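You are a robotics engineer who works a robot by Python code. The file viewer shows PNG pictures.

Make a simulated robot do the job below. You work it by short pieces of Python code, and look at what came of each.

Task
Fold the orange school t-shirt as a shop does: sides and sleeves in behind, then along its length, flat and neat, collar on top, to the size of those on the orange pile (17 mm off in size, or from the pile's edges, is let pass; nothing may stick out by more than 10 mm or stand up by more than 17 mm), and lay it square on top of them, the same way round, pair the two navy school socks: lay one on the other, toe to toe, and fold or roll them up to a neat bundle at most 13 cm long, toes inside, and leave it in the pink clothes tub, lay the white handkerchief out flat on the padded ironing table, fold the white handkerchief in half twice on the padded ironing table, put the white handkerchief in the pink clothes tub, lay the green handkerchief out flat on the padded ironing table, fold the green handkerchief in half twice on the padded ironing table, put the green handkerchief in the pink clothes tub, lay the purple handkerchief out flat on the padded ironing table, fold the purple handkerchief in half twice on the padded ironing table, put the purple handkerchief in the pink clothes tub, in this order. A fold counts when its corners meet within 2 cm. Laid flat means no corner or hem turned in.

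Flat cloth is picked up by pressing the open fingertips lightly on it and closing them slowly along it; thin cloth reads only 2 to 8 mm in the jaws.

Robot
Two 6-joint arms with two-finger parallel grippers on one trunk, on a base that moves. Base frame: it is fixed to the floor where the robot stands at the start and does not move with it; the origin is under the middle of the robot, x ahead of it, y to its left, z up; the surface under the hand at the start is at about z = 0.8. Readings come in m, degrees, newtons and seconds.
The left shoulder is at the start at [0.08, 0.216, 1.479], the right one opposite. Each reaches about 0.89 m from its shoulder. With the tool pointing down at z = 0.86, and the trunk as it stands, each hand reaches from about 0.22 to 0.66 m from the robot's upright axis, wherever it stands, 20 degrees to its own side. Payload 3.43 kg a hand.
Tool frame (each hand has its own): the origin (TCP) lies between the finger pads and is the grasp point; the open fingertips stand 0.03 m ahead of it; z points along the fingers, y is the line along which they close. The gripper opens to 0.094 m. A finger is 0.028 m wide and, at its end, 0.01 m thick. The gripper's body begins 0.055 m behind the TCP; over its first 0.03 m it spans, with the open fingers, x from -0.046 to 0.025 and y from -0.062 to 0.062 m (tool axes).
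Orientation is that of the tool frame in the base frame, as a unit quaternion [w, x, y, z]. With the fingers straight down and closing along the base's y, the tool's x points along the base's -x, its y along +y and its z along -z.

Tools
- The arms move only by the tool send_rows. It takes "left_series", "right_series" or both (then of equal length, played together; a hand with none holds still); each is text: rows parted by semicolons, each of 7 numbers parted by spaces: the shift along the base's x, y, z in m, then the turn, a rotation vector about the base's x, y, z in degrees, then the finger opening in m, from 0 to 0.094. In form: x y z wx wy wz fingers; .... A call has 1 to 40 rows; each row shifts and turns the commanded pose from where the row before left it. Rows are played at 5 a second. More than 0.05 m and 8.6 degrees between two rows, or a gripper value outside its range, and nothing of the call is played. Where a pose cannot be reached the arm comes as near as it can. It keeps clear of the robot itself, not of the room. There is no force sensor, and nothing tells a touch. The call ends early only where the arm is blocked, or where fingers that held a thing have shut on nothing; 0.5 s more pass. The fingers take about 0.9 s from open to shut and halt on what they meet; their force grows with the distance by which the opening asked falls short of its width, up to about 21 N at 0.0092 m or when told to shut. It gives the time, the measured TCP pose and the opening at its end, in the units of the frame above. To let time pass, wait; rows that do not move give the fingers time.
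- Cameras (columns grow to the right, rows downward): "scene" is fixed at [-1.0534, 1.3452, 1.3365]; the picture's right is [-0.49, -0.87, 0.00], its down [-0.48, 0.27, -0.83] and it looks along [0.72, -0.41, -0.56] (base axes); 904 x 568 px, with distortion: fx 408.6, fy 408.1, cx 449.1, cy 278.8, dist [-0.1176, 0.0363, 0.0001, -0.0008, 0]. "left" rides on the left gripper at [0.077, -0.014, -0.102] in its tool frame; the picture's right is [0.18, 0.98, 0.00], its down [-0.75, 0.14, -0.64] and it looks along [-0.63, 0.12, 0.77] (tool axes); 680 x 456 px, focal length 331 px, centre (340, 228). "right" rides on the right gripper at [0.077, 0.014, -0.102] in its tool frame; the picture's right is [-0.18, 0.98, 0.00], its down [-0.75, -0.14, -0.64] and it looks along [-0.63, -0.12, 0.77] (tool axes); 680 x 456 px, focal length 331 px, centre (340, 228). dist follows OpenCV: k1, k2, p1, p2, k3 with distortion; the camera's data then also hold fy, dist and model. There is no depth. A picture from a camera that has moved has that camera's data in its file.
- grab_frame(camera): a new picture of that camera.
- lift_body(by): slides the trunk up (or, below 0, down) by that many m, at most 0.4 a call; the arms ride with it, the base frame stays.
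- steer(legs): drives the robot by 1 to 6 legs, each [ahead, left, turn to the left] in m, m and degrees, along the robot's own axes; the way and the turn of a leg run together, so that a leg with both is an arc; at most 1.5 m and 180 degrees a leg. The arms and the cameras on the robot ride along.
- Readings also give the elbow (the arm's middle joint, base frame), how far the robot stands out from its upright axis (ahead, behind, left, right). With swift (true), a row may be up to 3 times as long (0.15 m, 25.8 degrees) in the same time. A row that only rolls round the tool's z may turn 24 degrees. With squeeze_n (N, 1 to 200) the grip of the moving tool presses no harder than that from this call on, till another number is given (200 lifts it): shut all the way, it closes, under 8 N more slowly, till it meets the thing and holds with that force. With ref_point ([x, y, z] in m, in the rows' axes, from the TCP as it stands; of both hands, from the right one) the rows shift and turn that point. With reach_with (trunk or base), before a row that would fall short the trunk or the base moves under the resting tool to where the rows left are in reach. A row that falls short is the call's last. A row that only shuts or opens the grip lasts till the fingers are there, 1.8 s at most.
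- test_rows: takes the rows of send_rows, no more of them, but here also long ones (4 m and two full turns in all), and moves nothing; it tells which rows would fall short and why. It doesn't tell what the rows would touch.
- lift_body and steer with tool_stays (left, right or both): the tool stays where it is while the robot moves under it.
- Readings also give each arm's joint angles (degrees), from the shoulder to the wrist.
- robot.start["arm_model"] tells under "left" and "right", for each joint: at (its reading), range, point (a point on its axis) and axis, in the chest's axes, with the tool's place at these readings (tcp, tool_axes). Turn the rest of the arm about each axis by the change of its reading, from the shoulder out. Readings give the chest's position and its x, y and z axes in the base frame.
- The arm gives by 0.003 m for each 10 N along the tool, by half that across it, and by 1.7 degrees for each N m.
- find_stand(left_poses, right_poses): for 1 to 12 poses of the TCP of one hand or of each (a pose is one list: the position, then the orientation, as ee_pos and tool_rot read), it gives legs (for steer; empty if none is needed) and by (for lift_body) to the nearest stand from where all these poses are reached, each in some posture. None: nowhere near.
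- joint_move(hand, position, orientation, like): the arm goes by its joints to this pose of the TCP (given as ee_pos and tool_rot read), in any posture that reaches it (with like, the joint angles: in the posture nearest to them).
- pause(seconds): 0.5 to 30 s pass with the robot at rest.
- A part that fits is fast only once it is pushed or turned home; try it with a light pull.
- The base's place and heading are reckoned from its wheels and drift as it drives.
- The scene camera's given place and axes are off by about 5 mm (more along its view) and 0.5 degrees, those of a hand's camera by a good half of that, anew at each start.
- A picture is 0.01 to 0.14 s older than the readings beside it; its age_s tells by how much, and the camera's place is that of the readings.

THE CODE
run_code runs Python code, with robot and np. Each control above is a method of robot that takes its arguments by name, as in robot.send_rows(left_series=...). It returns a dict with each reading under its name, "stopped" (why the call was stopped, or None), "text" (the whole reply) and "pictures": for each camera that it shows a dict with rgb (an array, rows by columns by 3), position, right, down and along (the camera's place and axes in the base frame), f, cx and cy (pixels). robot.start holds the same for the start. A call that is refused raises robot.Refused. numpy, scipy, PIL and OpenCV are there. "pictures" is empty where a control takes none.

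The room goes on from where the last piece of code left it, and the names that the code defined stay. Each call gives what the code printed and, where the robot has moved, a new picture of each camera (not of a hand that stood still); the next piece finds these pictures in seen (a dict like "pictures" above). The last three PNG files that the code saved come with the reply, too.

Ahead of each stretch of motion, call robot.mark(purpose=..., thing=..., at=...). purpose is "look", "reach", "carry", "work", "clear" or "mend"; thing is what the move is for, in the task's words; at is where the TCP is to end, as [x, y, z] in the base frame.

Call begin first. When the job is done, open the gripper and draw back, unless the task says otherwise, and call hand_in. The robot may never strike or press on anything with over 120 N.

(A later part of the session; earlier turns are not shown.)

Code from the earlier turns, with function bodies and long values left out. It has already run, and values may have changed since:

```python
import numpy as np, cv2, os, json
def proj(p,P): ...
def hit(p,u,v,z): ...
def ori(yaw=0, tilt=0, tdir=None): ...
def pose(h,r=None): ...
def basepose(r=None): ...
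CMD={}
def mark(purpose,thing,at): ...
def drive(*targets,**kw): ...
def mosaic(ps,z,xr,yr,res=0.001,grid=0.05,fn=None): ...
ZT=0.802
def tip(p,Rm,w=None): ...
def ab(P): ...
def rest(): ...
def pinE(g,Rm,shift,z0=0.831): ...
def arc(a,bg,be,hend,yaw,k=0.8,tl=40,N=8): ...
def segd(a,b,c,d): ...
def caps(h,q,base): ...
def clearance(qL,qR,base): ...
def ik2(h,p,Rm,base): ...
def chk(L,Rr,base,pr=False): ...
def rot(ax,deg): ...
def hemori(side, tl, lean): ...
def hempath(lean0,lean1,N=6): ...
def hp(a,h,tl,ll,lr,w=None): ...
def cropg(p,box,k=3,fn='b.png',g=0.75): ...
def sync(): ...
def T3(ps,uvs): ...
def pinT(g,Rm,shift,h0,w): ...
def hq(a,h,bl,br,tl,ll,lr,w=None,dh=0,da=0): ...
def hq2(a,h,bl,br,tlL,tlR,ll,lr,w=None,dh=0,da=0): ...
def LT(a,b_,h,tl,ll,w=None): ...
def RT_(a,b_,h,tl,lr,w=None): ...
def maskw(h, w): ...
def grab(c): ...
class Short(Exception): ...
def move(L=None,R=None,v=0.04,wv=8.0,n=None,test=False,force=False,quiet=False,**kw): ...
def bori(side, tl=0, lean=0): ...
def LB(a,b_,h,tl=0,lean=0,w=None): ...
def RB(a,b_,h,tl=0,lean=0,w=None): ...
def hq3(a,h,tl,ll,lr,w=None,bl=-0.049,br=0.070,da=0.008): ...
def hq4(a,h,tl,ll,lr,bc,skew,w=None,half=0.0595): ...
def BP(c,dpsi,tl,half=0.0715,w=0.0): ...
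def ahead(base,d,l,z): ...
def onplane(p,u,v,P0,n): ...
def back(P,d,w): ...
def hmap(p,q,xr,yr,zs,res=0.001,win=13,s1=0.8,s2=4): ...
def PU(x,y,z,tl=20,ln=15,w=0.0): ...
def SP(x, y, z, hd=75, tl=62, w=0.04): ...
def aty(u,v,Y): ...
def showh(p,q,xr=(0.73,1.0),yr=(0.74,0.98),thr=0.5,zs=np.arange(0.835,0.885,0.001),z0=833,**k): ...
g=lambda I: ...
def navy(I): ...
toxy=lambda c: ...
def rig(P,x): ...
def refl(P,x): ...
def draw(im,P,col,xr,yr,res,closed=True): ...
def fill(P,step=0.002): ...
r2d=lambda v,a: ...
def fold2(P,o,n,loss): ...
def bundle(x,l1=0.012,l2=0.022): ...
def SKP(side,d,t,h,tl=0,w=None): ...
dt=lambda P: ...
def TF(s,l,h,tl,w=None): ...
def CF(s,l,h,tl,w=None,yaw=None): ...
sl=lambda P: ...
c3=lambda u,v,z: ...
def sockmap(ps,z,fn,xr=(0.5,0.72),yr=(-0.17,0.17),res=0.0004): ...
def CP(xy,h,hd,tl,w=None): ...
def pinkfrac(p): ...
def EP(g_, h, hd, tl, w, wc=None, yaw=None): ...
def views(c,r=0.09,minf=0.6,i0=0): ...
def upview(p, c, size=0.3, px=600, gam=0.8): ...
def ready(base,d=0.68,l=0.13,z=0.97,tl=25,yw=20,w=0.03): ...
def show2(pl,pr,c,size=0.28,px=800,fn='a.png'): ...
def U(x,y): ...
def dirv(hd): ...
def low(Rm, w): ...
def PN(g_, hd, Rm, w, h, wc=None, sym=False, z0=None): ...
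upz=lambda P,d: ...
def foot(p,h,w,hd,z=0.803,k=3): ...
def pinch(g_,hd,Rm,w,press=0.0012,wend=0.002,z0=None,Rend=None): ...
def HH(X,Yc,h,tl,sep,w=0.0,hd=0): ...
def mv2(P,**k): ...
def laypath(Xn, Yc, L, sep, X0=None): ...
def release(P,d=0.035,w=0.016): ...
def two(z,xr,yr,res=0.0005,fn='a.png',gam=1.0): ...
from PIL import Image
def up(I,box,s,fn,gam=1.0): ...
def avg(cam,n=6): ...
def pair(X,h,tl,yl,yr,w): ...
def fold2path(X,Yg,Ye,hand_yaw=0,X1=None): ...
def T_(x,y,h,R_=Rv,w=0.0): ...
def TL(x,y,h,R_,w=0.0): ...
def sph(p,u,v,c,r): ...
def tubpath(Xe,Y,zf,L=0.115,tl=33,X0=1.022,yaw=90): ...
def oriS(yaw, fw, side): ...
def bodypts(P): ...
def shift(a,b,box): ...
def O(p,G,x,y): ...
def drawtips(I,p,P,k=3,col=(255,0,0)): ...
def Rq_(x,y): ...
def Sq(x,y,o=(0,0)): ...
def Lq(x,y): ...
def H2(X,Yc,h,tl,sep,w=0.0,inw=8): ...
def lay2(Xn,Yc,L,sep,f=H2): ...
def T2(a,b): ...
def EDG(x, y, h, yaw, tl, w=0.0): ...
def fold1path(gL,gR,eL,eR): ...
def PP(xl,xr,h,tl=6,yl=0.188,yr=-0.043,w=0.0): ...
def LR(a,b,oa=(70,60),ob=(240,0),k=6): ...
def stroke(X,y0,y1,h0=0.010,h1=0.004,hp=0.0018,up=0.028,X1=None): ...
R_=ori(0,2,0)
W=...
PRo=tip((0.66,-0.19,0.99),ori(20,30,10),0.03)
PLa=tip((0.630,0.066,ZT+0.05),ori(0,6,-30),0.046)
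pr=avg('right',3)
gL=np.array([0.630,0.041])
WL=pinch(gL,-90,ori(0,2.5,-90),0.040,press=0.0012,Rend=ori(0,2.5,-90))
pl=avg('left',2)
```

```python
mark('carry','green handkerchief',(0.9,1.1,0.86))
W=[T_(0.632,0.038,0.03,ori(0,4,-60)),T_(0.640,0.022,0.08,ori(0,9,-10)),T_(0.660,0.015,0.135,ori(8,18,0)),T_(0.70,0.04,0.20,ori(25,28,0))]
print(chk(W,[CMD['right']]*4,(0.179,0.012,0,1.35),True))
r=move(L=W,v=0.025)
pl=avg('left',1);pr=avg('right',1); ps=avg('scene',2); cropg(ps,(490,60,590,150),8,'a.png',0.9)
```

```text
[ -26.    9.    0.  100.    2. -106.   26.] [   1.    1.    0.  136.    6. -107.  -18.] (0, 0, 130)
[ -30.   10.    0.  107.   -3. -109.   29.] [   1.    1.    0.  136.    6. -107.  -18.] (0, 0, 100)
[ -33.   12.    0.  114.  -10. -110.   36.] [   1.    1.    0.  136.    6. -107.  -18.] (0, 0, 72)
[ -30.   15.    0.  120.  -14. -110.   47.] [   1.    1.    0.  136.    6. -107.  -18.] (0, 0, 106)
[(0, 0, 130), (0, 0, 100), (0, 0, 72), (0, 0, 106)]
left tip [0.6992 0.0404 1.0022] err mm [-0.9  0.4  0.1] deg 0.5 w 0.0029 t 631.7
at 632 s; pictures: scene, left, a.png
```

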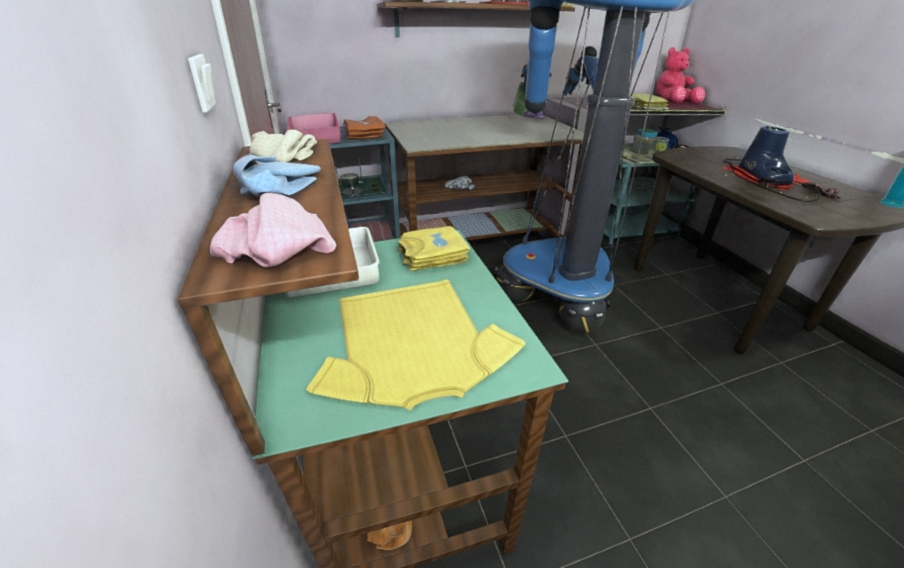

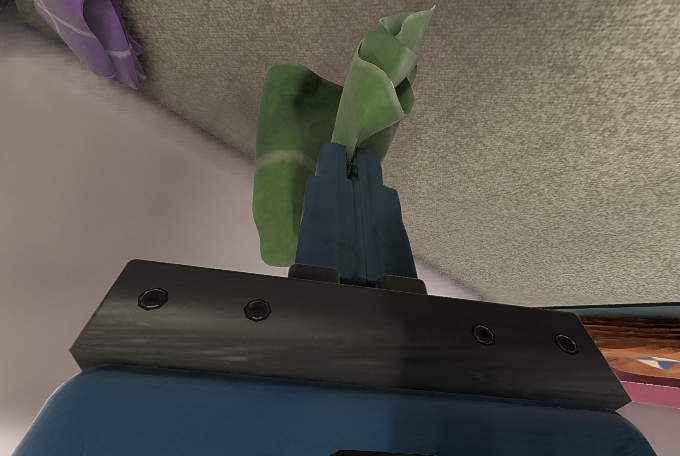

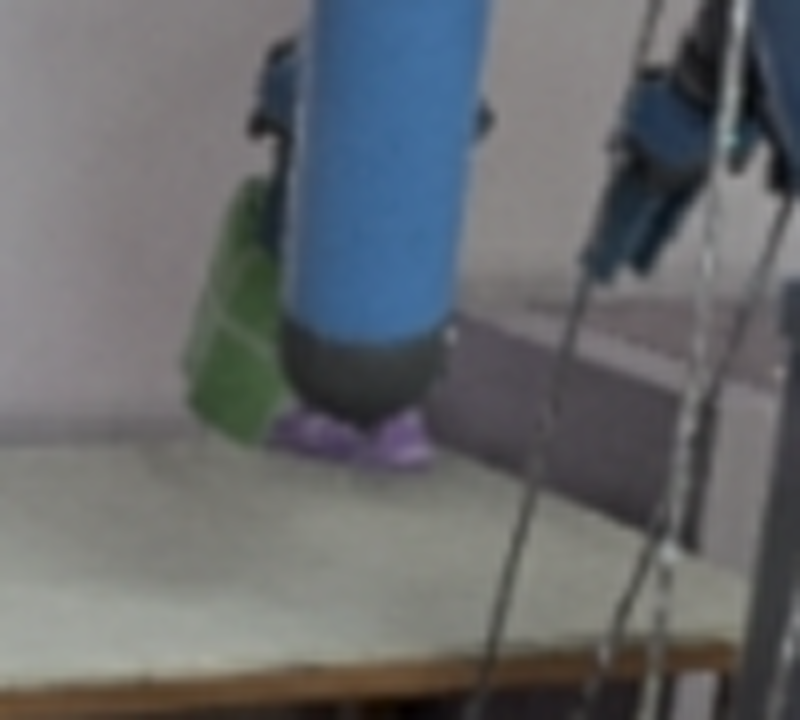

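```python
PC=tip((0.879,0.367,1.045),ori(90,30,0),0.0)
Wm=tip((0.79,0.20,1.035),ori(58,30,0),0.0)
print(chk([Wm,PC],[CMD['right']]*2,(0.179,0.012,0,1.35),True))
TP=tubpath(0.896,1.10,0.816,L=0.112,X0=1.005,tl=34,yaw=90)
Rr=(CMD['right'][0]+[0,0.70,0],CMD['right'][1],0.03)
for cz in (1.35,1.32):
    print(cz,chk(TP,[Rr]*6,(0.176,0.712,0,cz),True))
```

```text
[  -4.   22.    0.  115.   -2. -108.   61.] [   1.    1.    0.  136.    6. -107.  -18.] (0, 0, 244)
[ 15.  37.   0.  91.   8. -99.  78.] [   1.    1.    0.  136.    6. -107.  -18.] (0, 0, 327)
[(0, 0, 244), (0, 0, 327)]
[ 16.  56.   0.  36.   9. -61.  72.] [   1.    1.    0.  136.    6. -107.  -18.] (0, 0, 327)
[ 16.  59.   0.  25.  11. -51.  70.] [   1.    1.    0.  136.    6. -107.  -18.] (0, 0, 327)
[ 16.  47.   0.  45.  11. -60.  71.] [   1.    1.    0.  136.    6. -107.  -18.] (0, 0, 327)
[ 17.  40.   0.  55.  11. -62.  70.] [   1.    1.    0.  136.    6. -107.  -18.] (0, 0, 327)
[ 18.  34.   0.  59.  12. -61.  69.] [   1.    1.    0.  136.    6. -107.  -18.] (0, 0, 327)
[ 19.  31.   0.  60.  12. -59.  68.] [   1.    1.    0.  136.    6. -107.  -18.] (0, 0, 327)
1.35 [(0, 0, 327), (0, 0, 327), (0, 0, 327), (0, 0, 327), (0, 0, 327), (0, 0, 327)]
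[ 16.  55.   0.  42.   9. -67.  73.] [   1.    5.    0.  138.    6. -113.  -17.] (0, 0, 327)
[ 16.  57.   0.  35.  10. -59.  72.] [   1.    5.    0.  138.    6. -113.  -17.] (0, 0, 327)
[ 16.  47.   0.  51.  10. -65.  72.] [   1.    5.    0.  138.    6. -113.  -17.] (0, 0, 327)
[ 17.  40.   0.  60.  10. -67.  71.] [   1.    5.    0.  138.    6. -113.  -17.] (0, 0, 327)
[ 18.  34.   0.  64.  11. -66.  70.] [   1.    5.    0.  138.    6. -113.  -17.] (0, 0, 327)
[ 19.  31.   0.  66.  11. -64.  69.] [   1.    5.    0.  138.    6. -113.  -17.] (0, 0, 327)
1.32 [(0, 0, 327), (0, 0, 327), (0, 0, 327), (0, 0, 327), (0, 0, 327), (0, 0, 327)]
at 632 s; pictures: none, as the robot has not moved
```

```python
r=move(L=[Wm,PC],v=0.035)
r=drive((0.174,0.712,0))
CMD['left']=(CMD['left'][0],CMD['left'][1],0.0)
pl=avg('left',2);pr=avg('right',1)
mosaic([pl],0.815,(0.70,1.10),(0.90,1.28),res=0.0005,fn='a.png');
```

```text
left tip [0.8775 0.3684 1.0443] err mm [-1.5  1.3 -0.7] deg 0.2 w 0.0029 t 636.0
left [0.8644 1.0838 1.0699] z-axis [ 0.5   -0.001 -0.866] yaw 90.0 w 0.0029 q [16.2, 36.6, 0.0, 91.5, 7.8, -98.9, 77.5]
right [0.6444 0.5242 1.0157] z-axis [ 0.493  0.082 -0.866] yaw 18.5 w 0.0301 q [0.6, 0.5, 0.0, 136.0, 5.7, -106.8, -17.9]
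base [ 0.1802  0.7298 -0.7     1.3502] t 640.3 stopped None
at 641 s; pictures: scene, right, left, a.png
```

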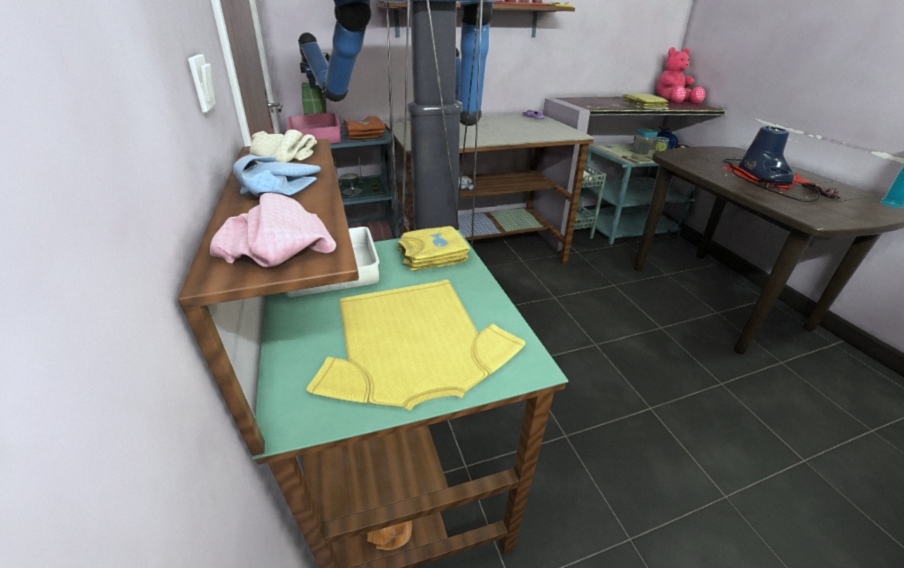

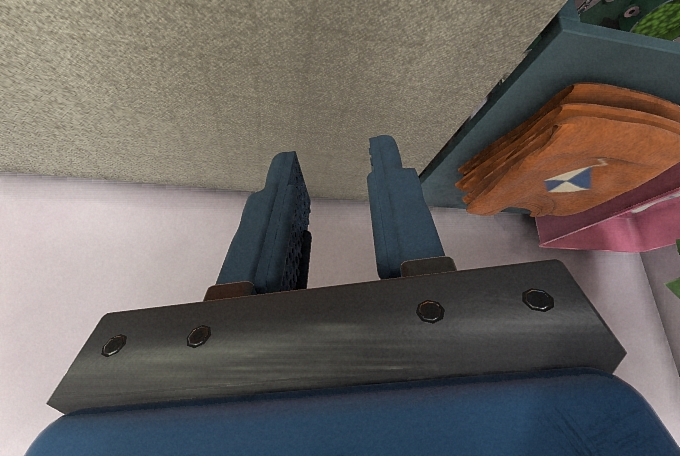

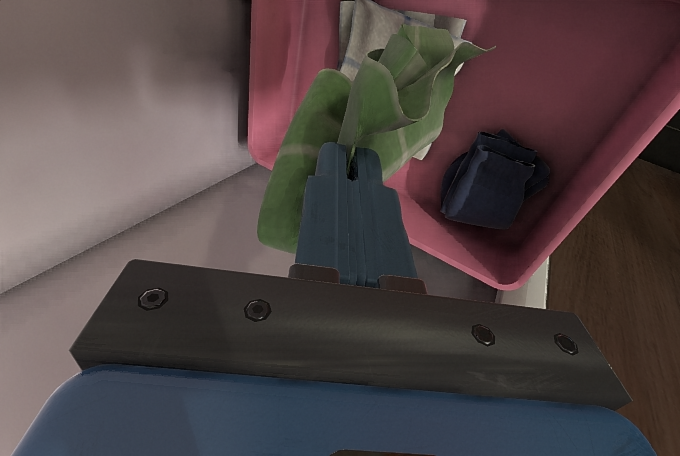

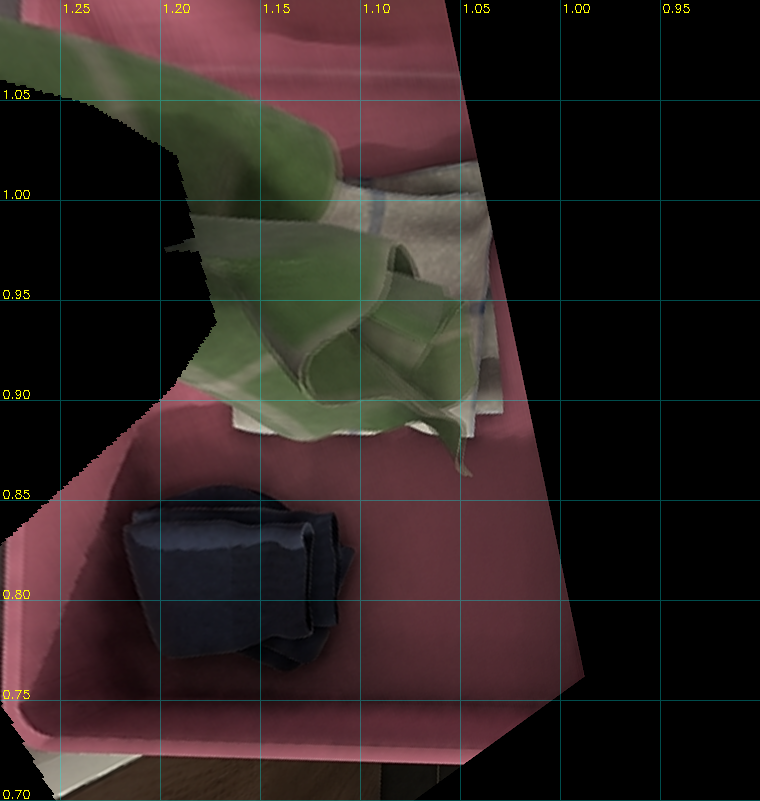

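```python
pl=avg('left',6); cropg(pl,(240,0,520,270),4,'a.png',0.6)
ps=avg('scene',8); cropg(ps,(280,55,350,145),11,'b.png',0.8)
print(pl['position'])
p,Rm,w=pose('left'); t=p+0.03*Rm[:,2]; print(t)
for d in [(0,0,0),(0,0,-0.1),(0,-0.06,-0.1),(0,0.08,-0.1),(0.04,0,-0.1),(-0.04,0,-0.1)]:
    print(d,((proj(pl,t+d)-[240,0])*4).round(),((proj(ps,t+d)+[-3.2,-0.3]-[280,55])*11).round())
```

```text
[0.8262 1.0035 1.1651]
[0.8794 1.0838 1.0439]
(0, 0, 0) [396. 723.] [374. 360.]
(0, 0, -0.1) [685. 498.] [407. 592.]
(0, -0.06, -0.1) [819.  96.] [541. 581.]
(0, 0.08, -0.1) [563. 863.] [226. 608.]
(0.04, 0, -0.1) [481. 419.] [404. 576.]
(-0.04, 0, -0.1) [910. 586.] [409. 609.]
at 641 s; pictures: a.png, b.png
```

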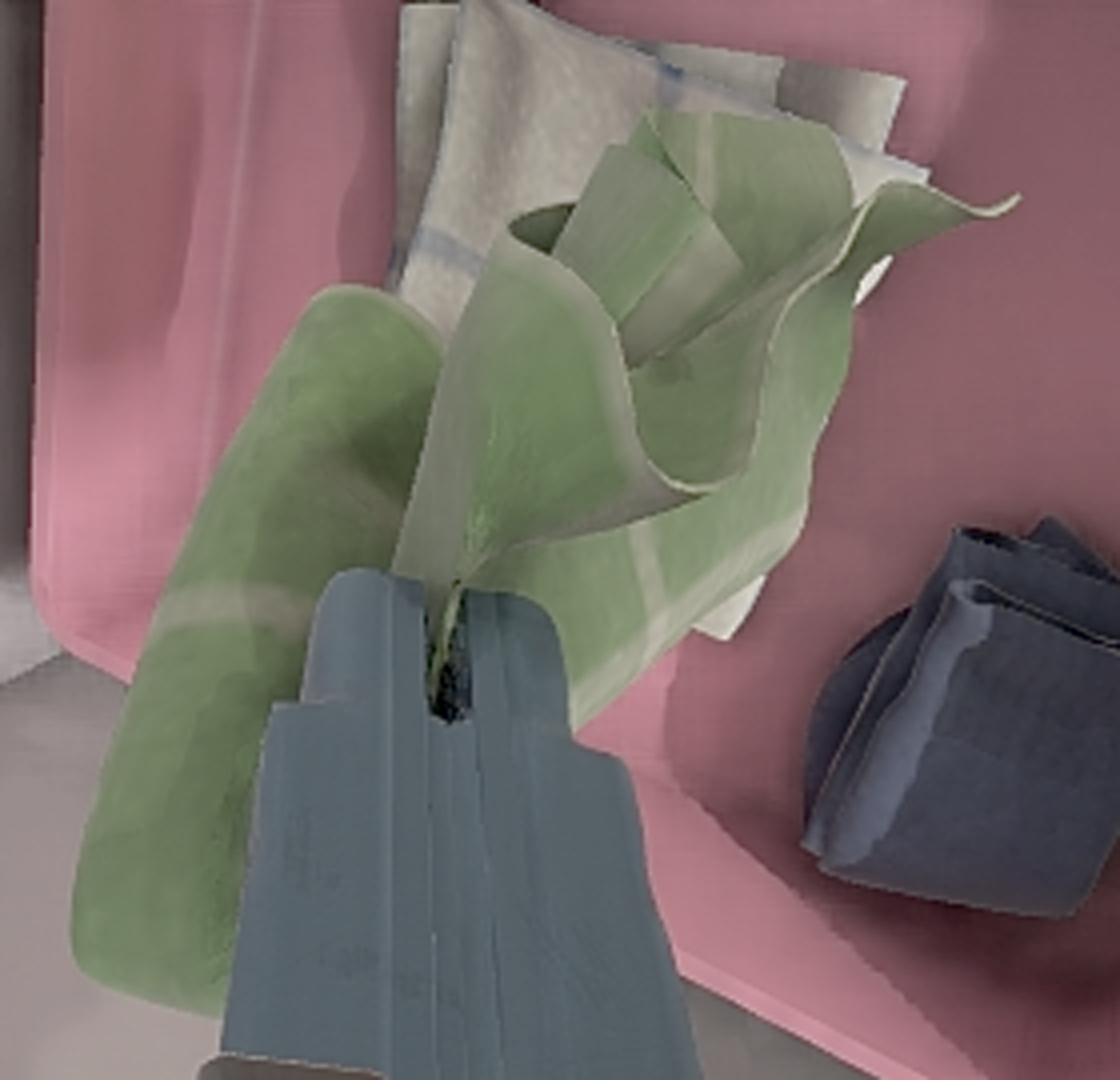

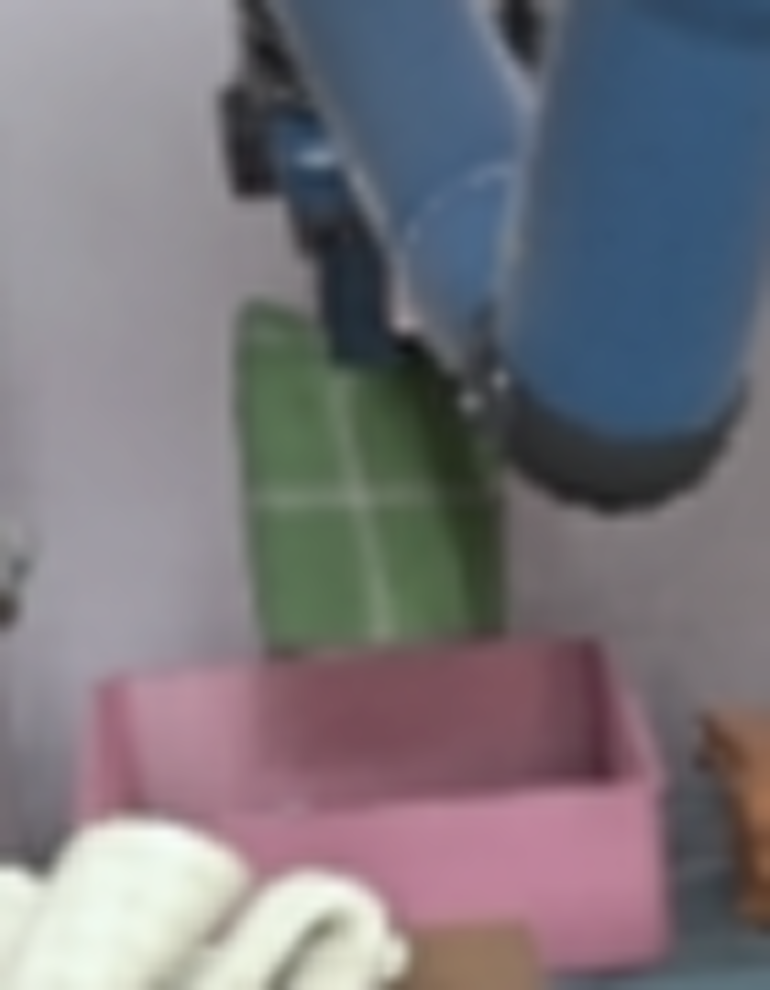

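```python
Yt=1.085; zf=0.817; L=0.123
def TQ(X,dz,tl): return tip((X,Yt,zf+L-dz),ori(90,tl,0),0.0)
TP=[TQ(0.985,-0.045,32),TQ(1.003,-0.008,34),TQ(0.985,0.001,35),TQ(0.960,0.008,36),TQ(0.935,0.024,36),TQ(0.905,0.058,35),TQ(0.882,0.090,32),TQ(0.868,0.108,29)]
bp=basepose(); print(bp)
print(chk(TP,[CMD['right']]*8,(0.1802,0.7298,-0.7,1.35)))
for P in TP: b=bodypts(P); print(b[:,0].min().round(3),b[:,1].min().round(3),b[:,2].min().round(3))
r=move(L=TP[:5],v=0.025,n=[3,3,2,2,2])
pl=avg('left',2); cropg(pl,(200,0,520,270),3.5,'a.png',0.6)
```

```text
(np.float64(0.18018578295846036), np.float64(0.7298172261735446), np.float64(-0.6999999999999993), np.float64(1.3502))
[(0, 0, 327), (0, 0, 327), (0, 0, 327), (0, 0, 327), (0, 0, 327), (0, 0, 327), (0, 0, 327), (0, 0, 327)]
0.871 1.06 1.024
0.887 1.06 0.984
0.868 1.06 0.973
0.842 1.06 0.964
0.817 1.06 0.948
0.788 1.06 0.916
0.768 1.06 0.889
0.758 1.06 0.876
left tip [0.9341 1.0827 0.9174] err mm [-0.9 -2.3  1.4] deg 0.2 w 0.0029 t 644.4
at 645 s; pictures: scene, left, a.png
```

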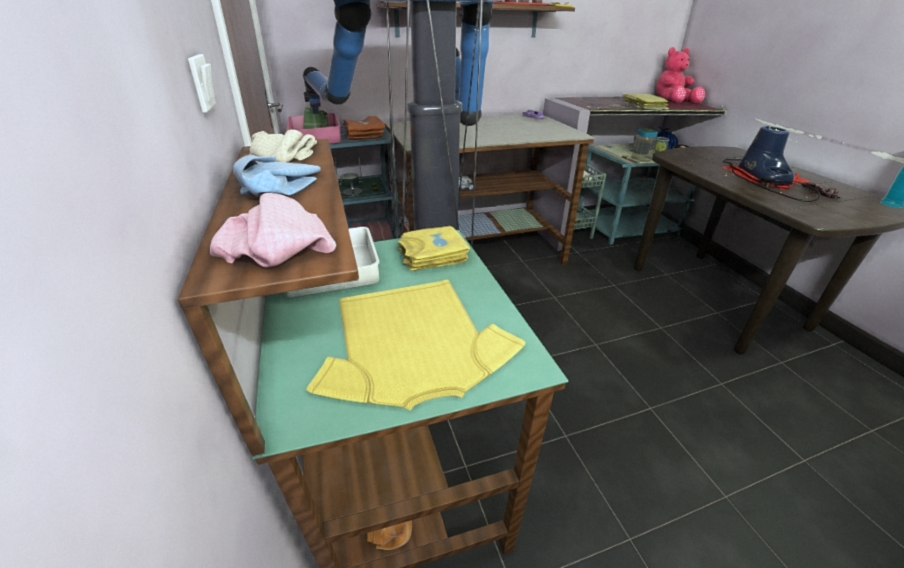

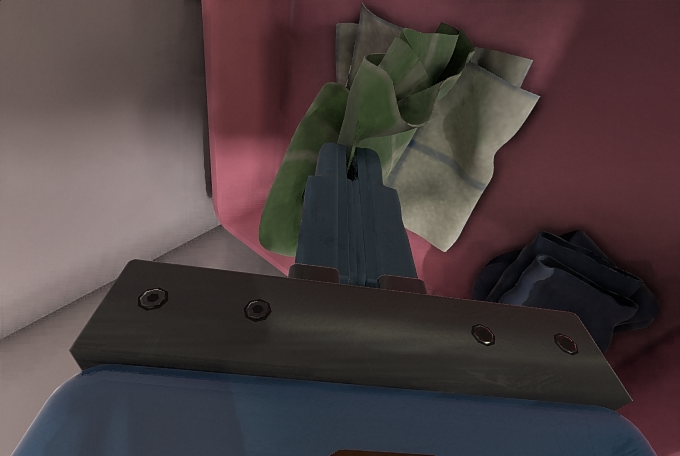

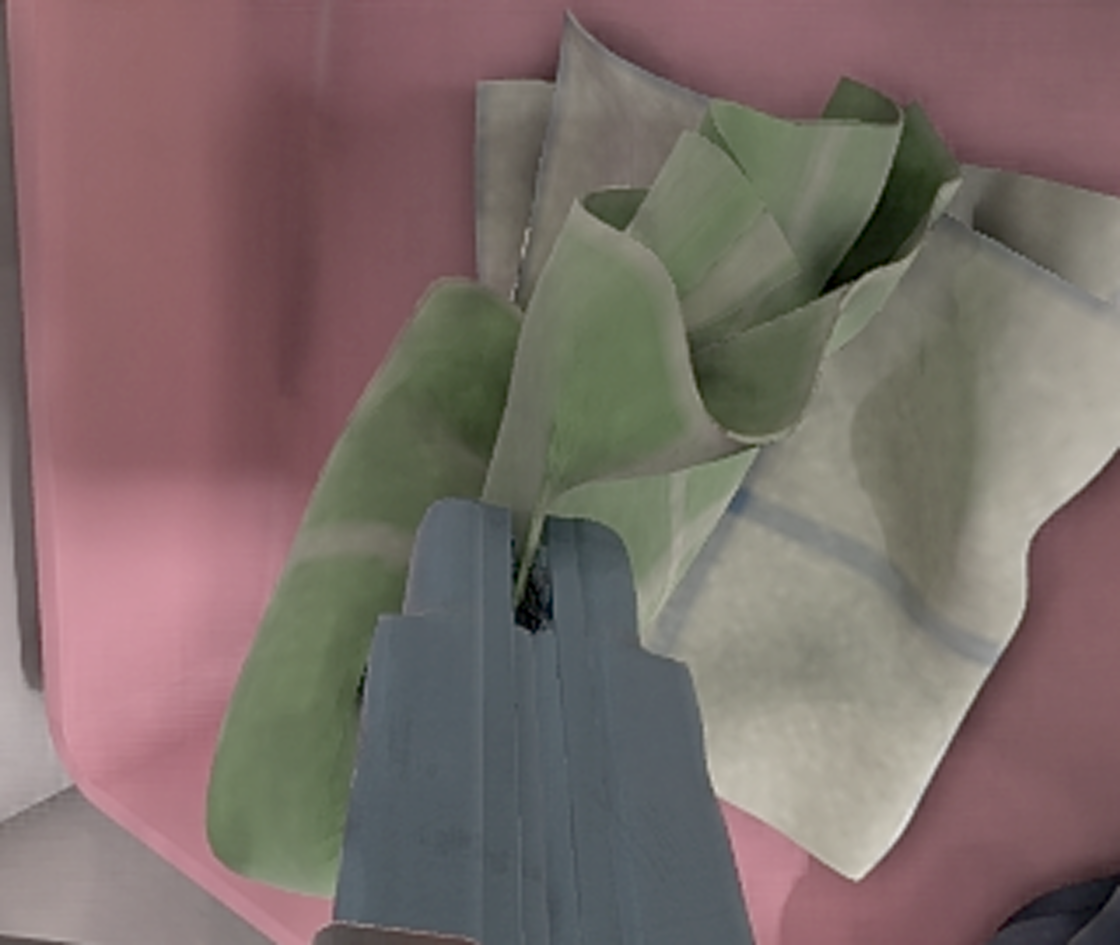

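```python
print(hit(pl,461,28.6,0.818),hit(pl,441,22,0.818),hit(pl,326,80,0.825),hit(pl,362,3,0.822))
r=move(L=TP[5:6],v=0.02,n=[3])
pl=avg('left',2); cropg(pl,(180,0,520,270),3.3,'a.png',0.6)
mosaic([pl],0.818,(0.80,1.08),(0.96,1.24),res=0.0004,fn='b.png');
```

```text
[0.9349 1.0247 0.818 ] [0.9472 1.0244 0.818 ] [1.0147 1.0766 0.825 ] [0.9987 1.0261 0.822 ]
left tip [0.9049 1.0827 0.8833] err mm [-0.1 -2.2  1.3] deg 0.3 w 0.0029 t 645.8
at 646 s; pictures: scene, left, a.png, b.png
```

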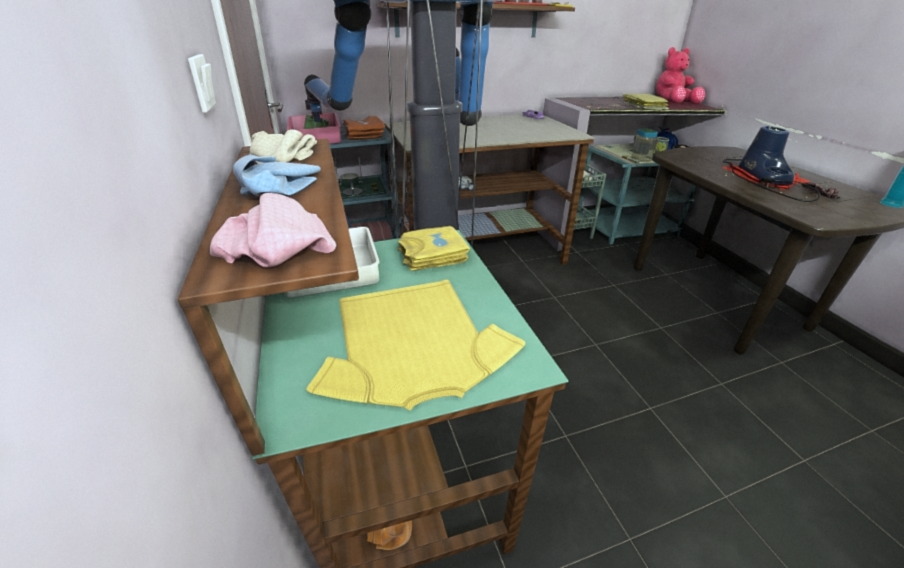

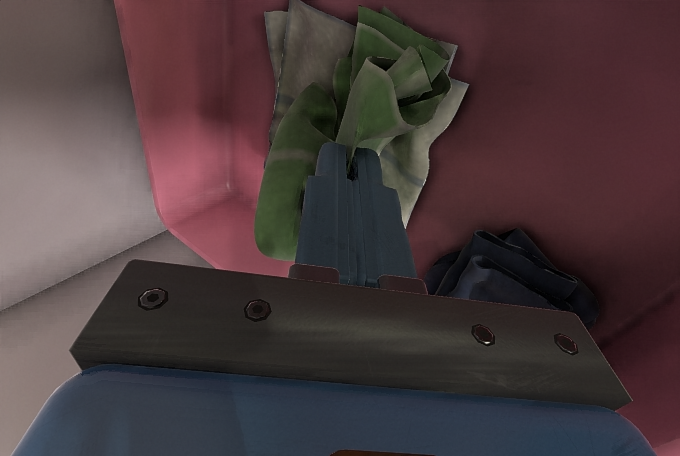

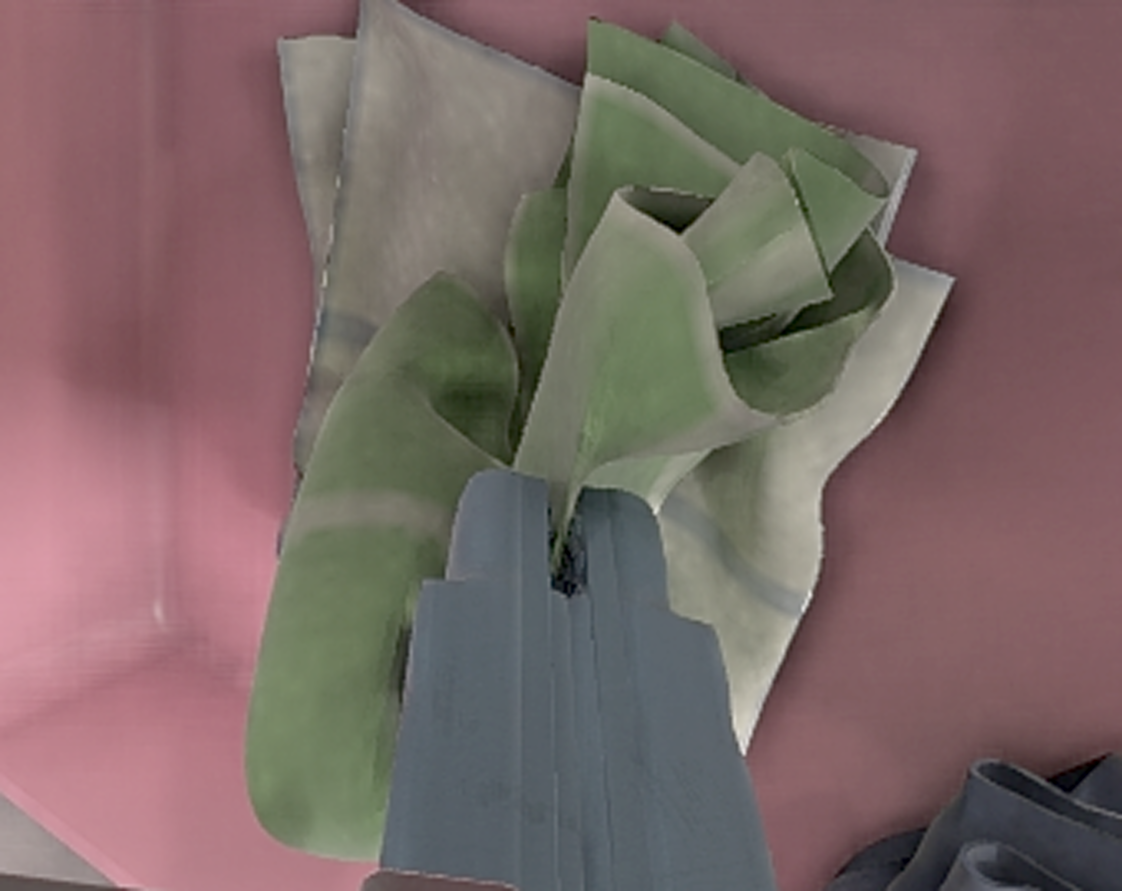

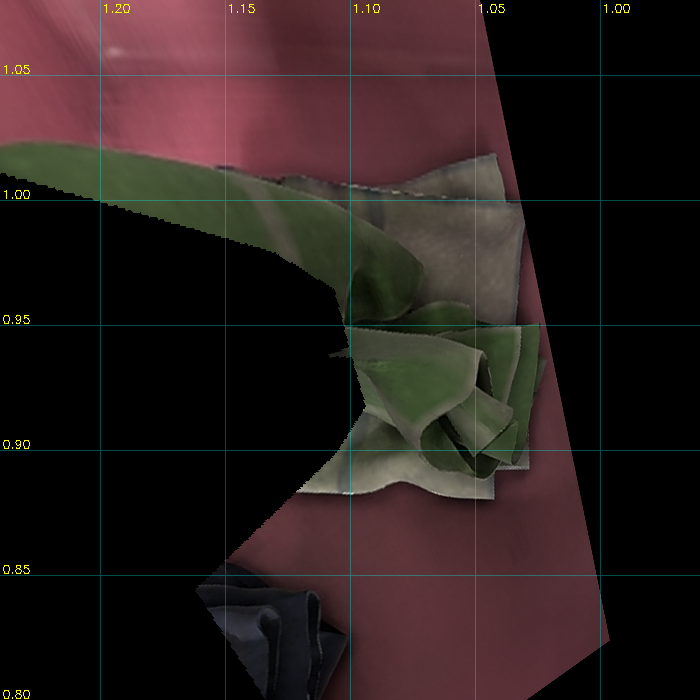

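```python
W=[tip((0.885,1.074,0.875),ori(90,33,0),0.0),tip((0.862,1.063,0.856),ori(90,29,0),0.0)]
for P in W: b=bodypts(P); print(b[:,0].min().round(3),b[:,1].min().round(3),b[:,2].min().round(3))
r=move(L=W,v=0.02,n=[2,3])
pl=avg('left',2); cropg(pl,(140,0,480,270),3.3,'a.png',0.6)
mosaic([pl],0.818,(0.78,1.06),(0.96,1.24),res=0.0004,fn='b.png');
```

```text
0.77 1.049 0.913
0.752 1.038 0.9
left tip [0.8613 1.0607 0.8572] err mm [-0.7 -2.2  1.2] deg 0.1 w 0.0029 t 647.3
at 647 s; pictures: scene, left, a.png, b.png
```

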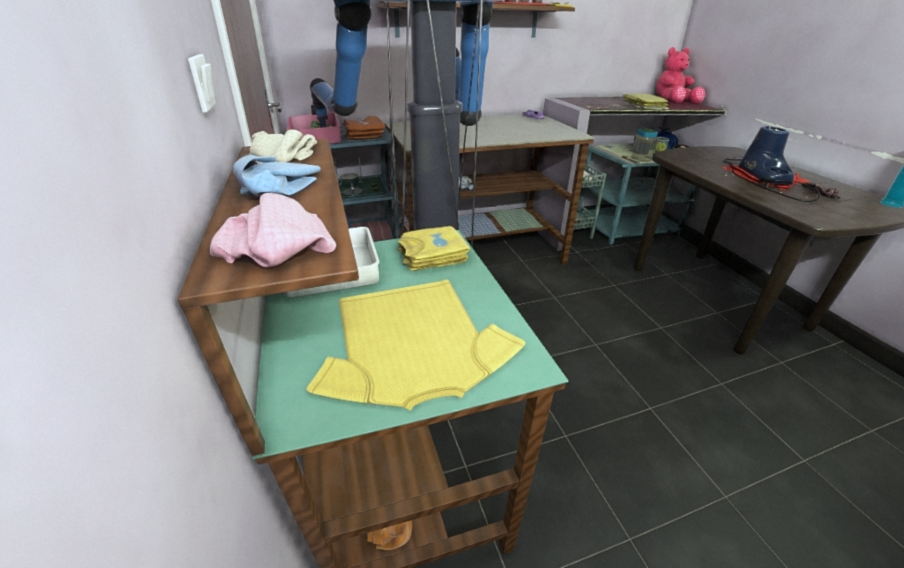

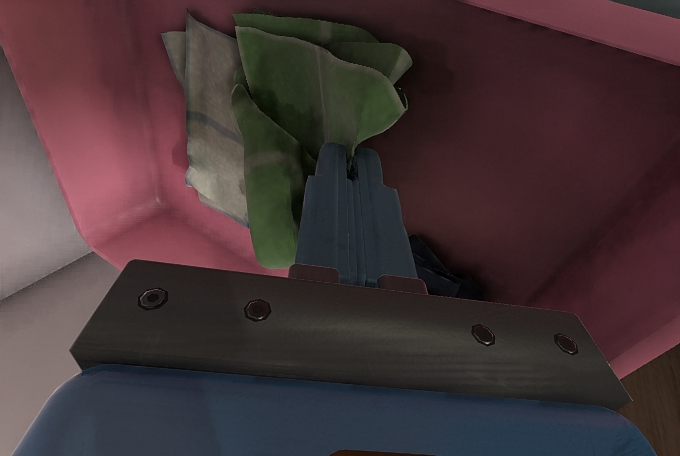

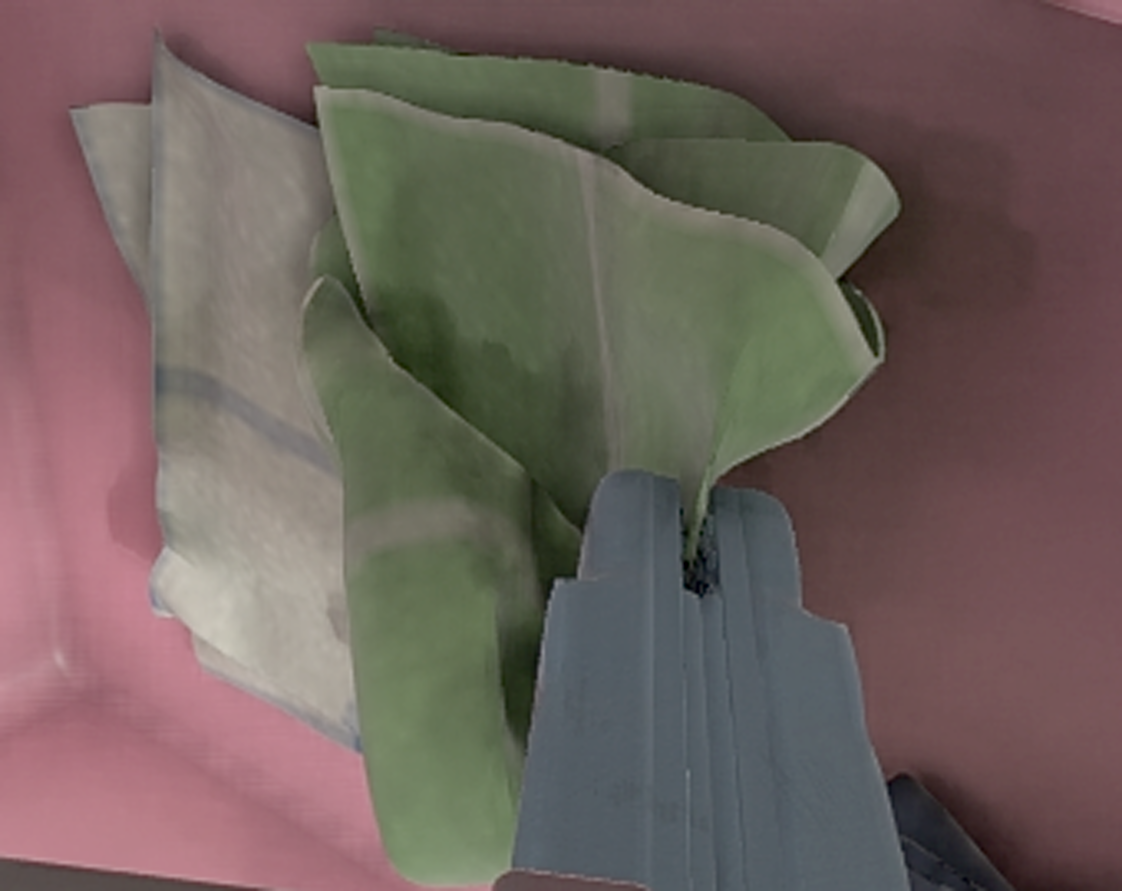

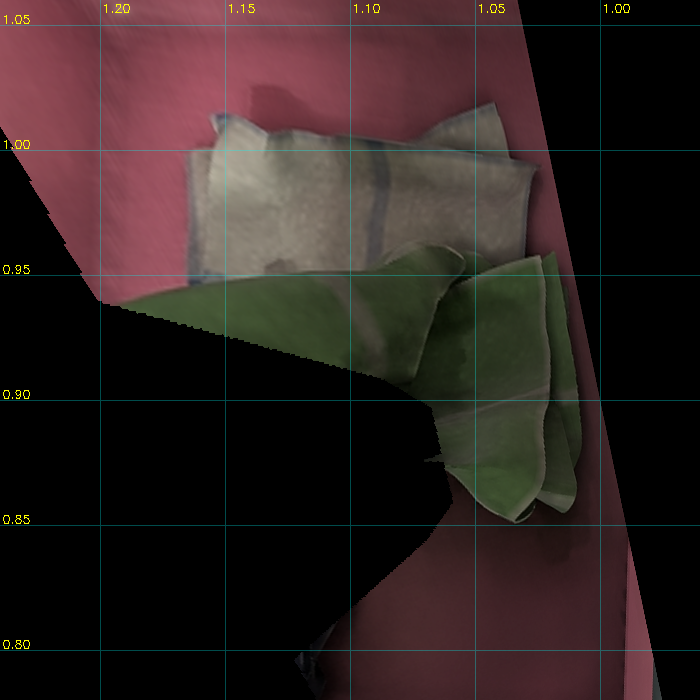

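```python
Pf=tip((0.852,1.064,0.834),ori(90,24,0),0.0)
W=[Pf,back(Pf,0.003,0.018),back(Pf,0.04,0.020),tip((0.865,1.075,0.915),ori(85,22,0),0.012),tip((0.90,1.085,0.94),ori(80,22,0),0.0)]
for P in W: b=bodypts(P); print(b[:,0].min().round(3),b[:,1].min().round(3),b[:,2].min().round(3))
r=move(L=W,v=0.025,n=[3,2,3,2,2])
pl=avg('left',4); cropg(pl,(200,0,540,270),3.3,'a.png',0.6)
mosaic([pl],0.818,(0.78,1.06),(0.96,1.24),res=0.0004,fn='b.png');
```

```text
0.749 1.039 0.886
0.747 1.039 0.889
0.732 1.039 0.923
0.763 1.045 0.97
0.796 1.05 0.994
left tip [0.9003 1.0824 0.9418] err mm [ 0.4 -2.6  1.8] deg 0.2 w 0.0000 t 650.4
at 650 s; pictures: scene, left, a.png, b.png
```

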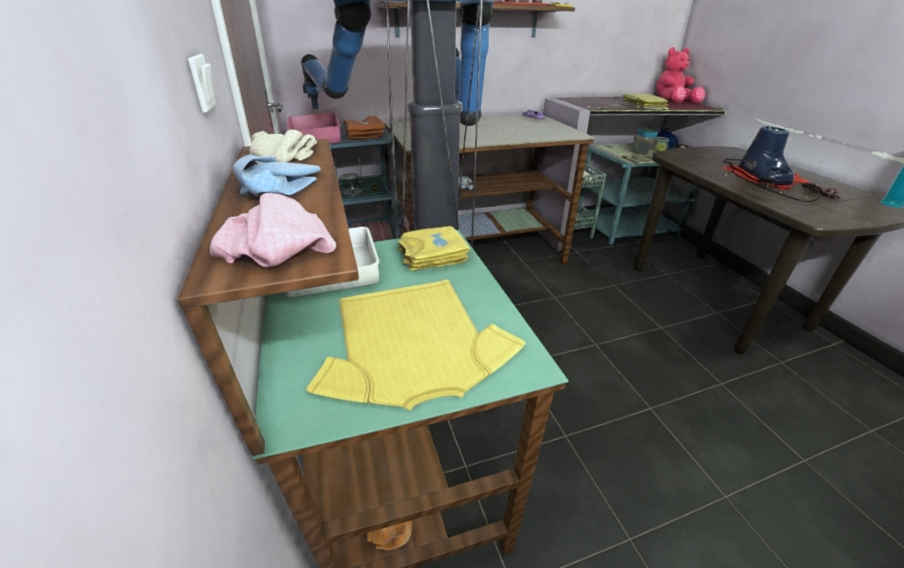

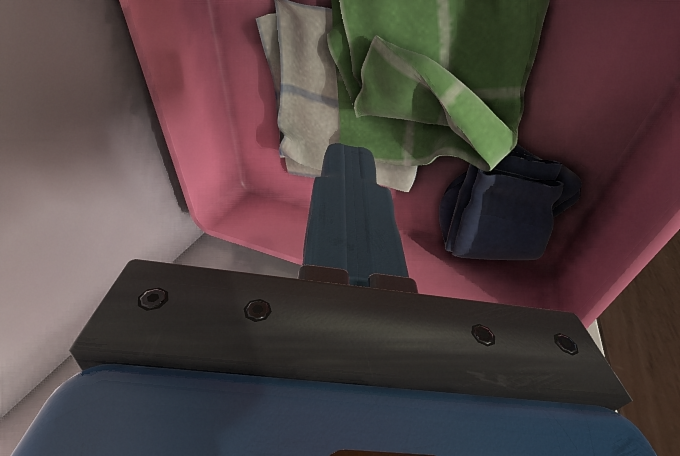

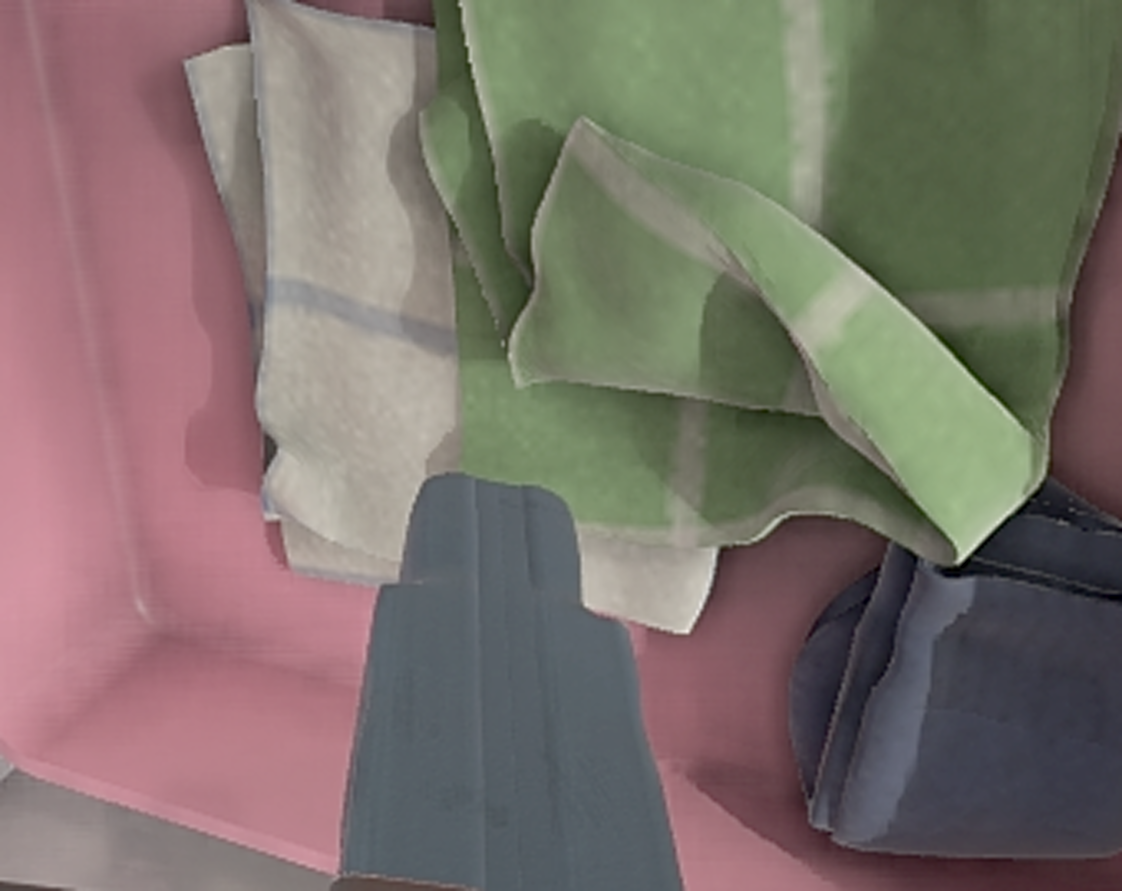

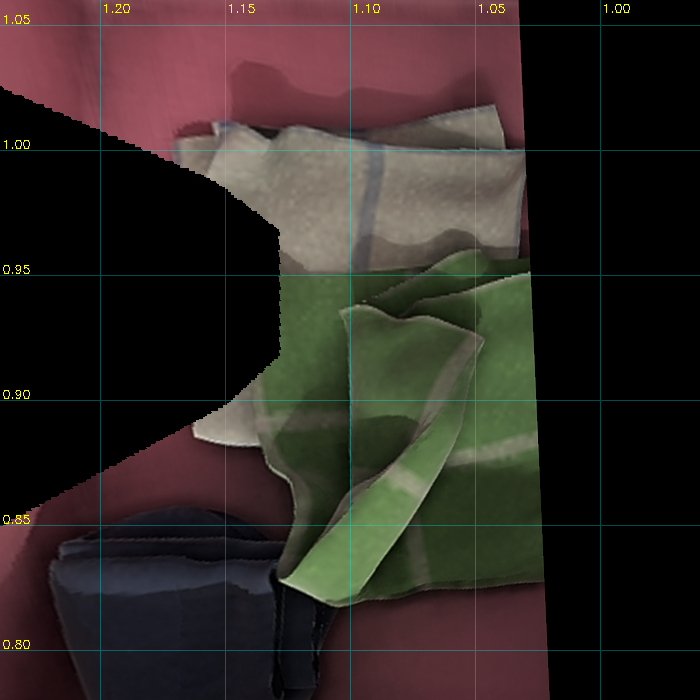

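```python
pl0=pl
mark('mend','green handkerchief',(0.88,1.13,0.86))
P=tip((0.895,1.028,0.895),ori(90,20,0),0.0)
r=move(L=[P])
pl=avg('left',4)
a,GA=upview(pl0,(0.90,1.08,0.82),0.2,700,0.6); b,GB=upview(pl,(0.90,1.08,0.82),0.2,700,0.6); Image.fromarray(np.hstack([a,b])).save('a.png')
mosaic([pl],0.818,(0.78,1.06),(0.96,1.24),res=0.0004,fn='b.png');
```

```text
left tip [0.8944 1.0263 0.8961] err mm [-0.6 -1.7  1.1] deg 0.3 w 0.0000 t 651.3
at 651 s; pictures: scene, left, a.png, b.png
```

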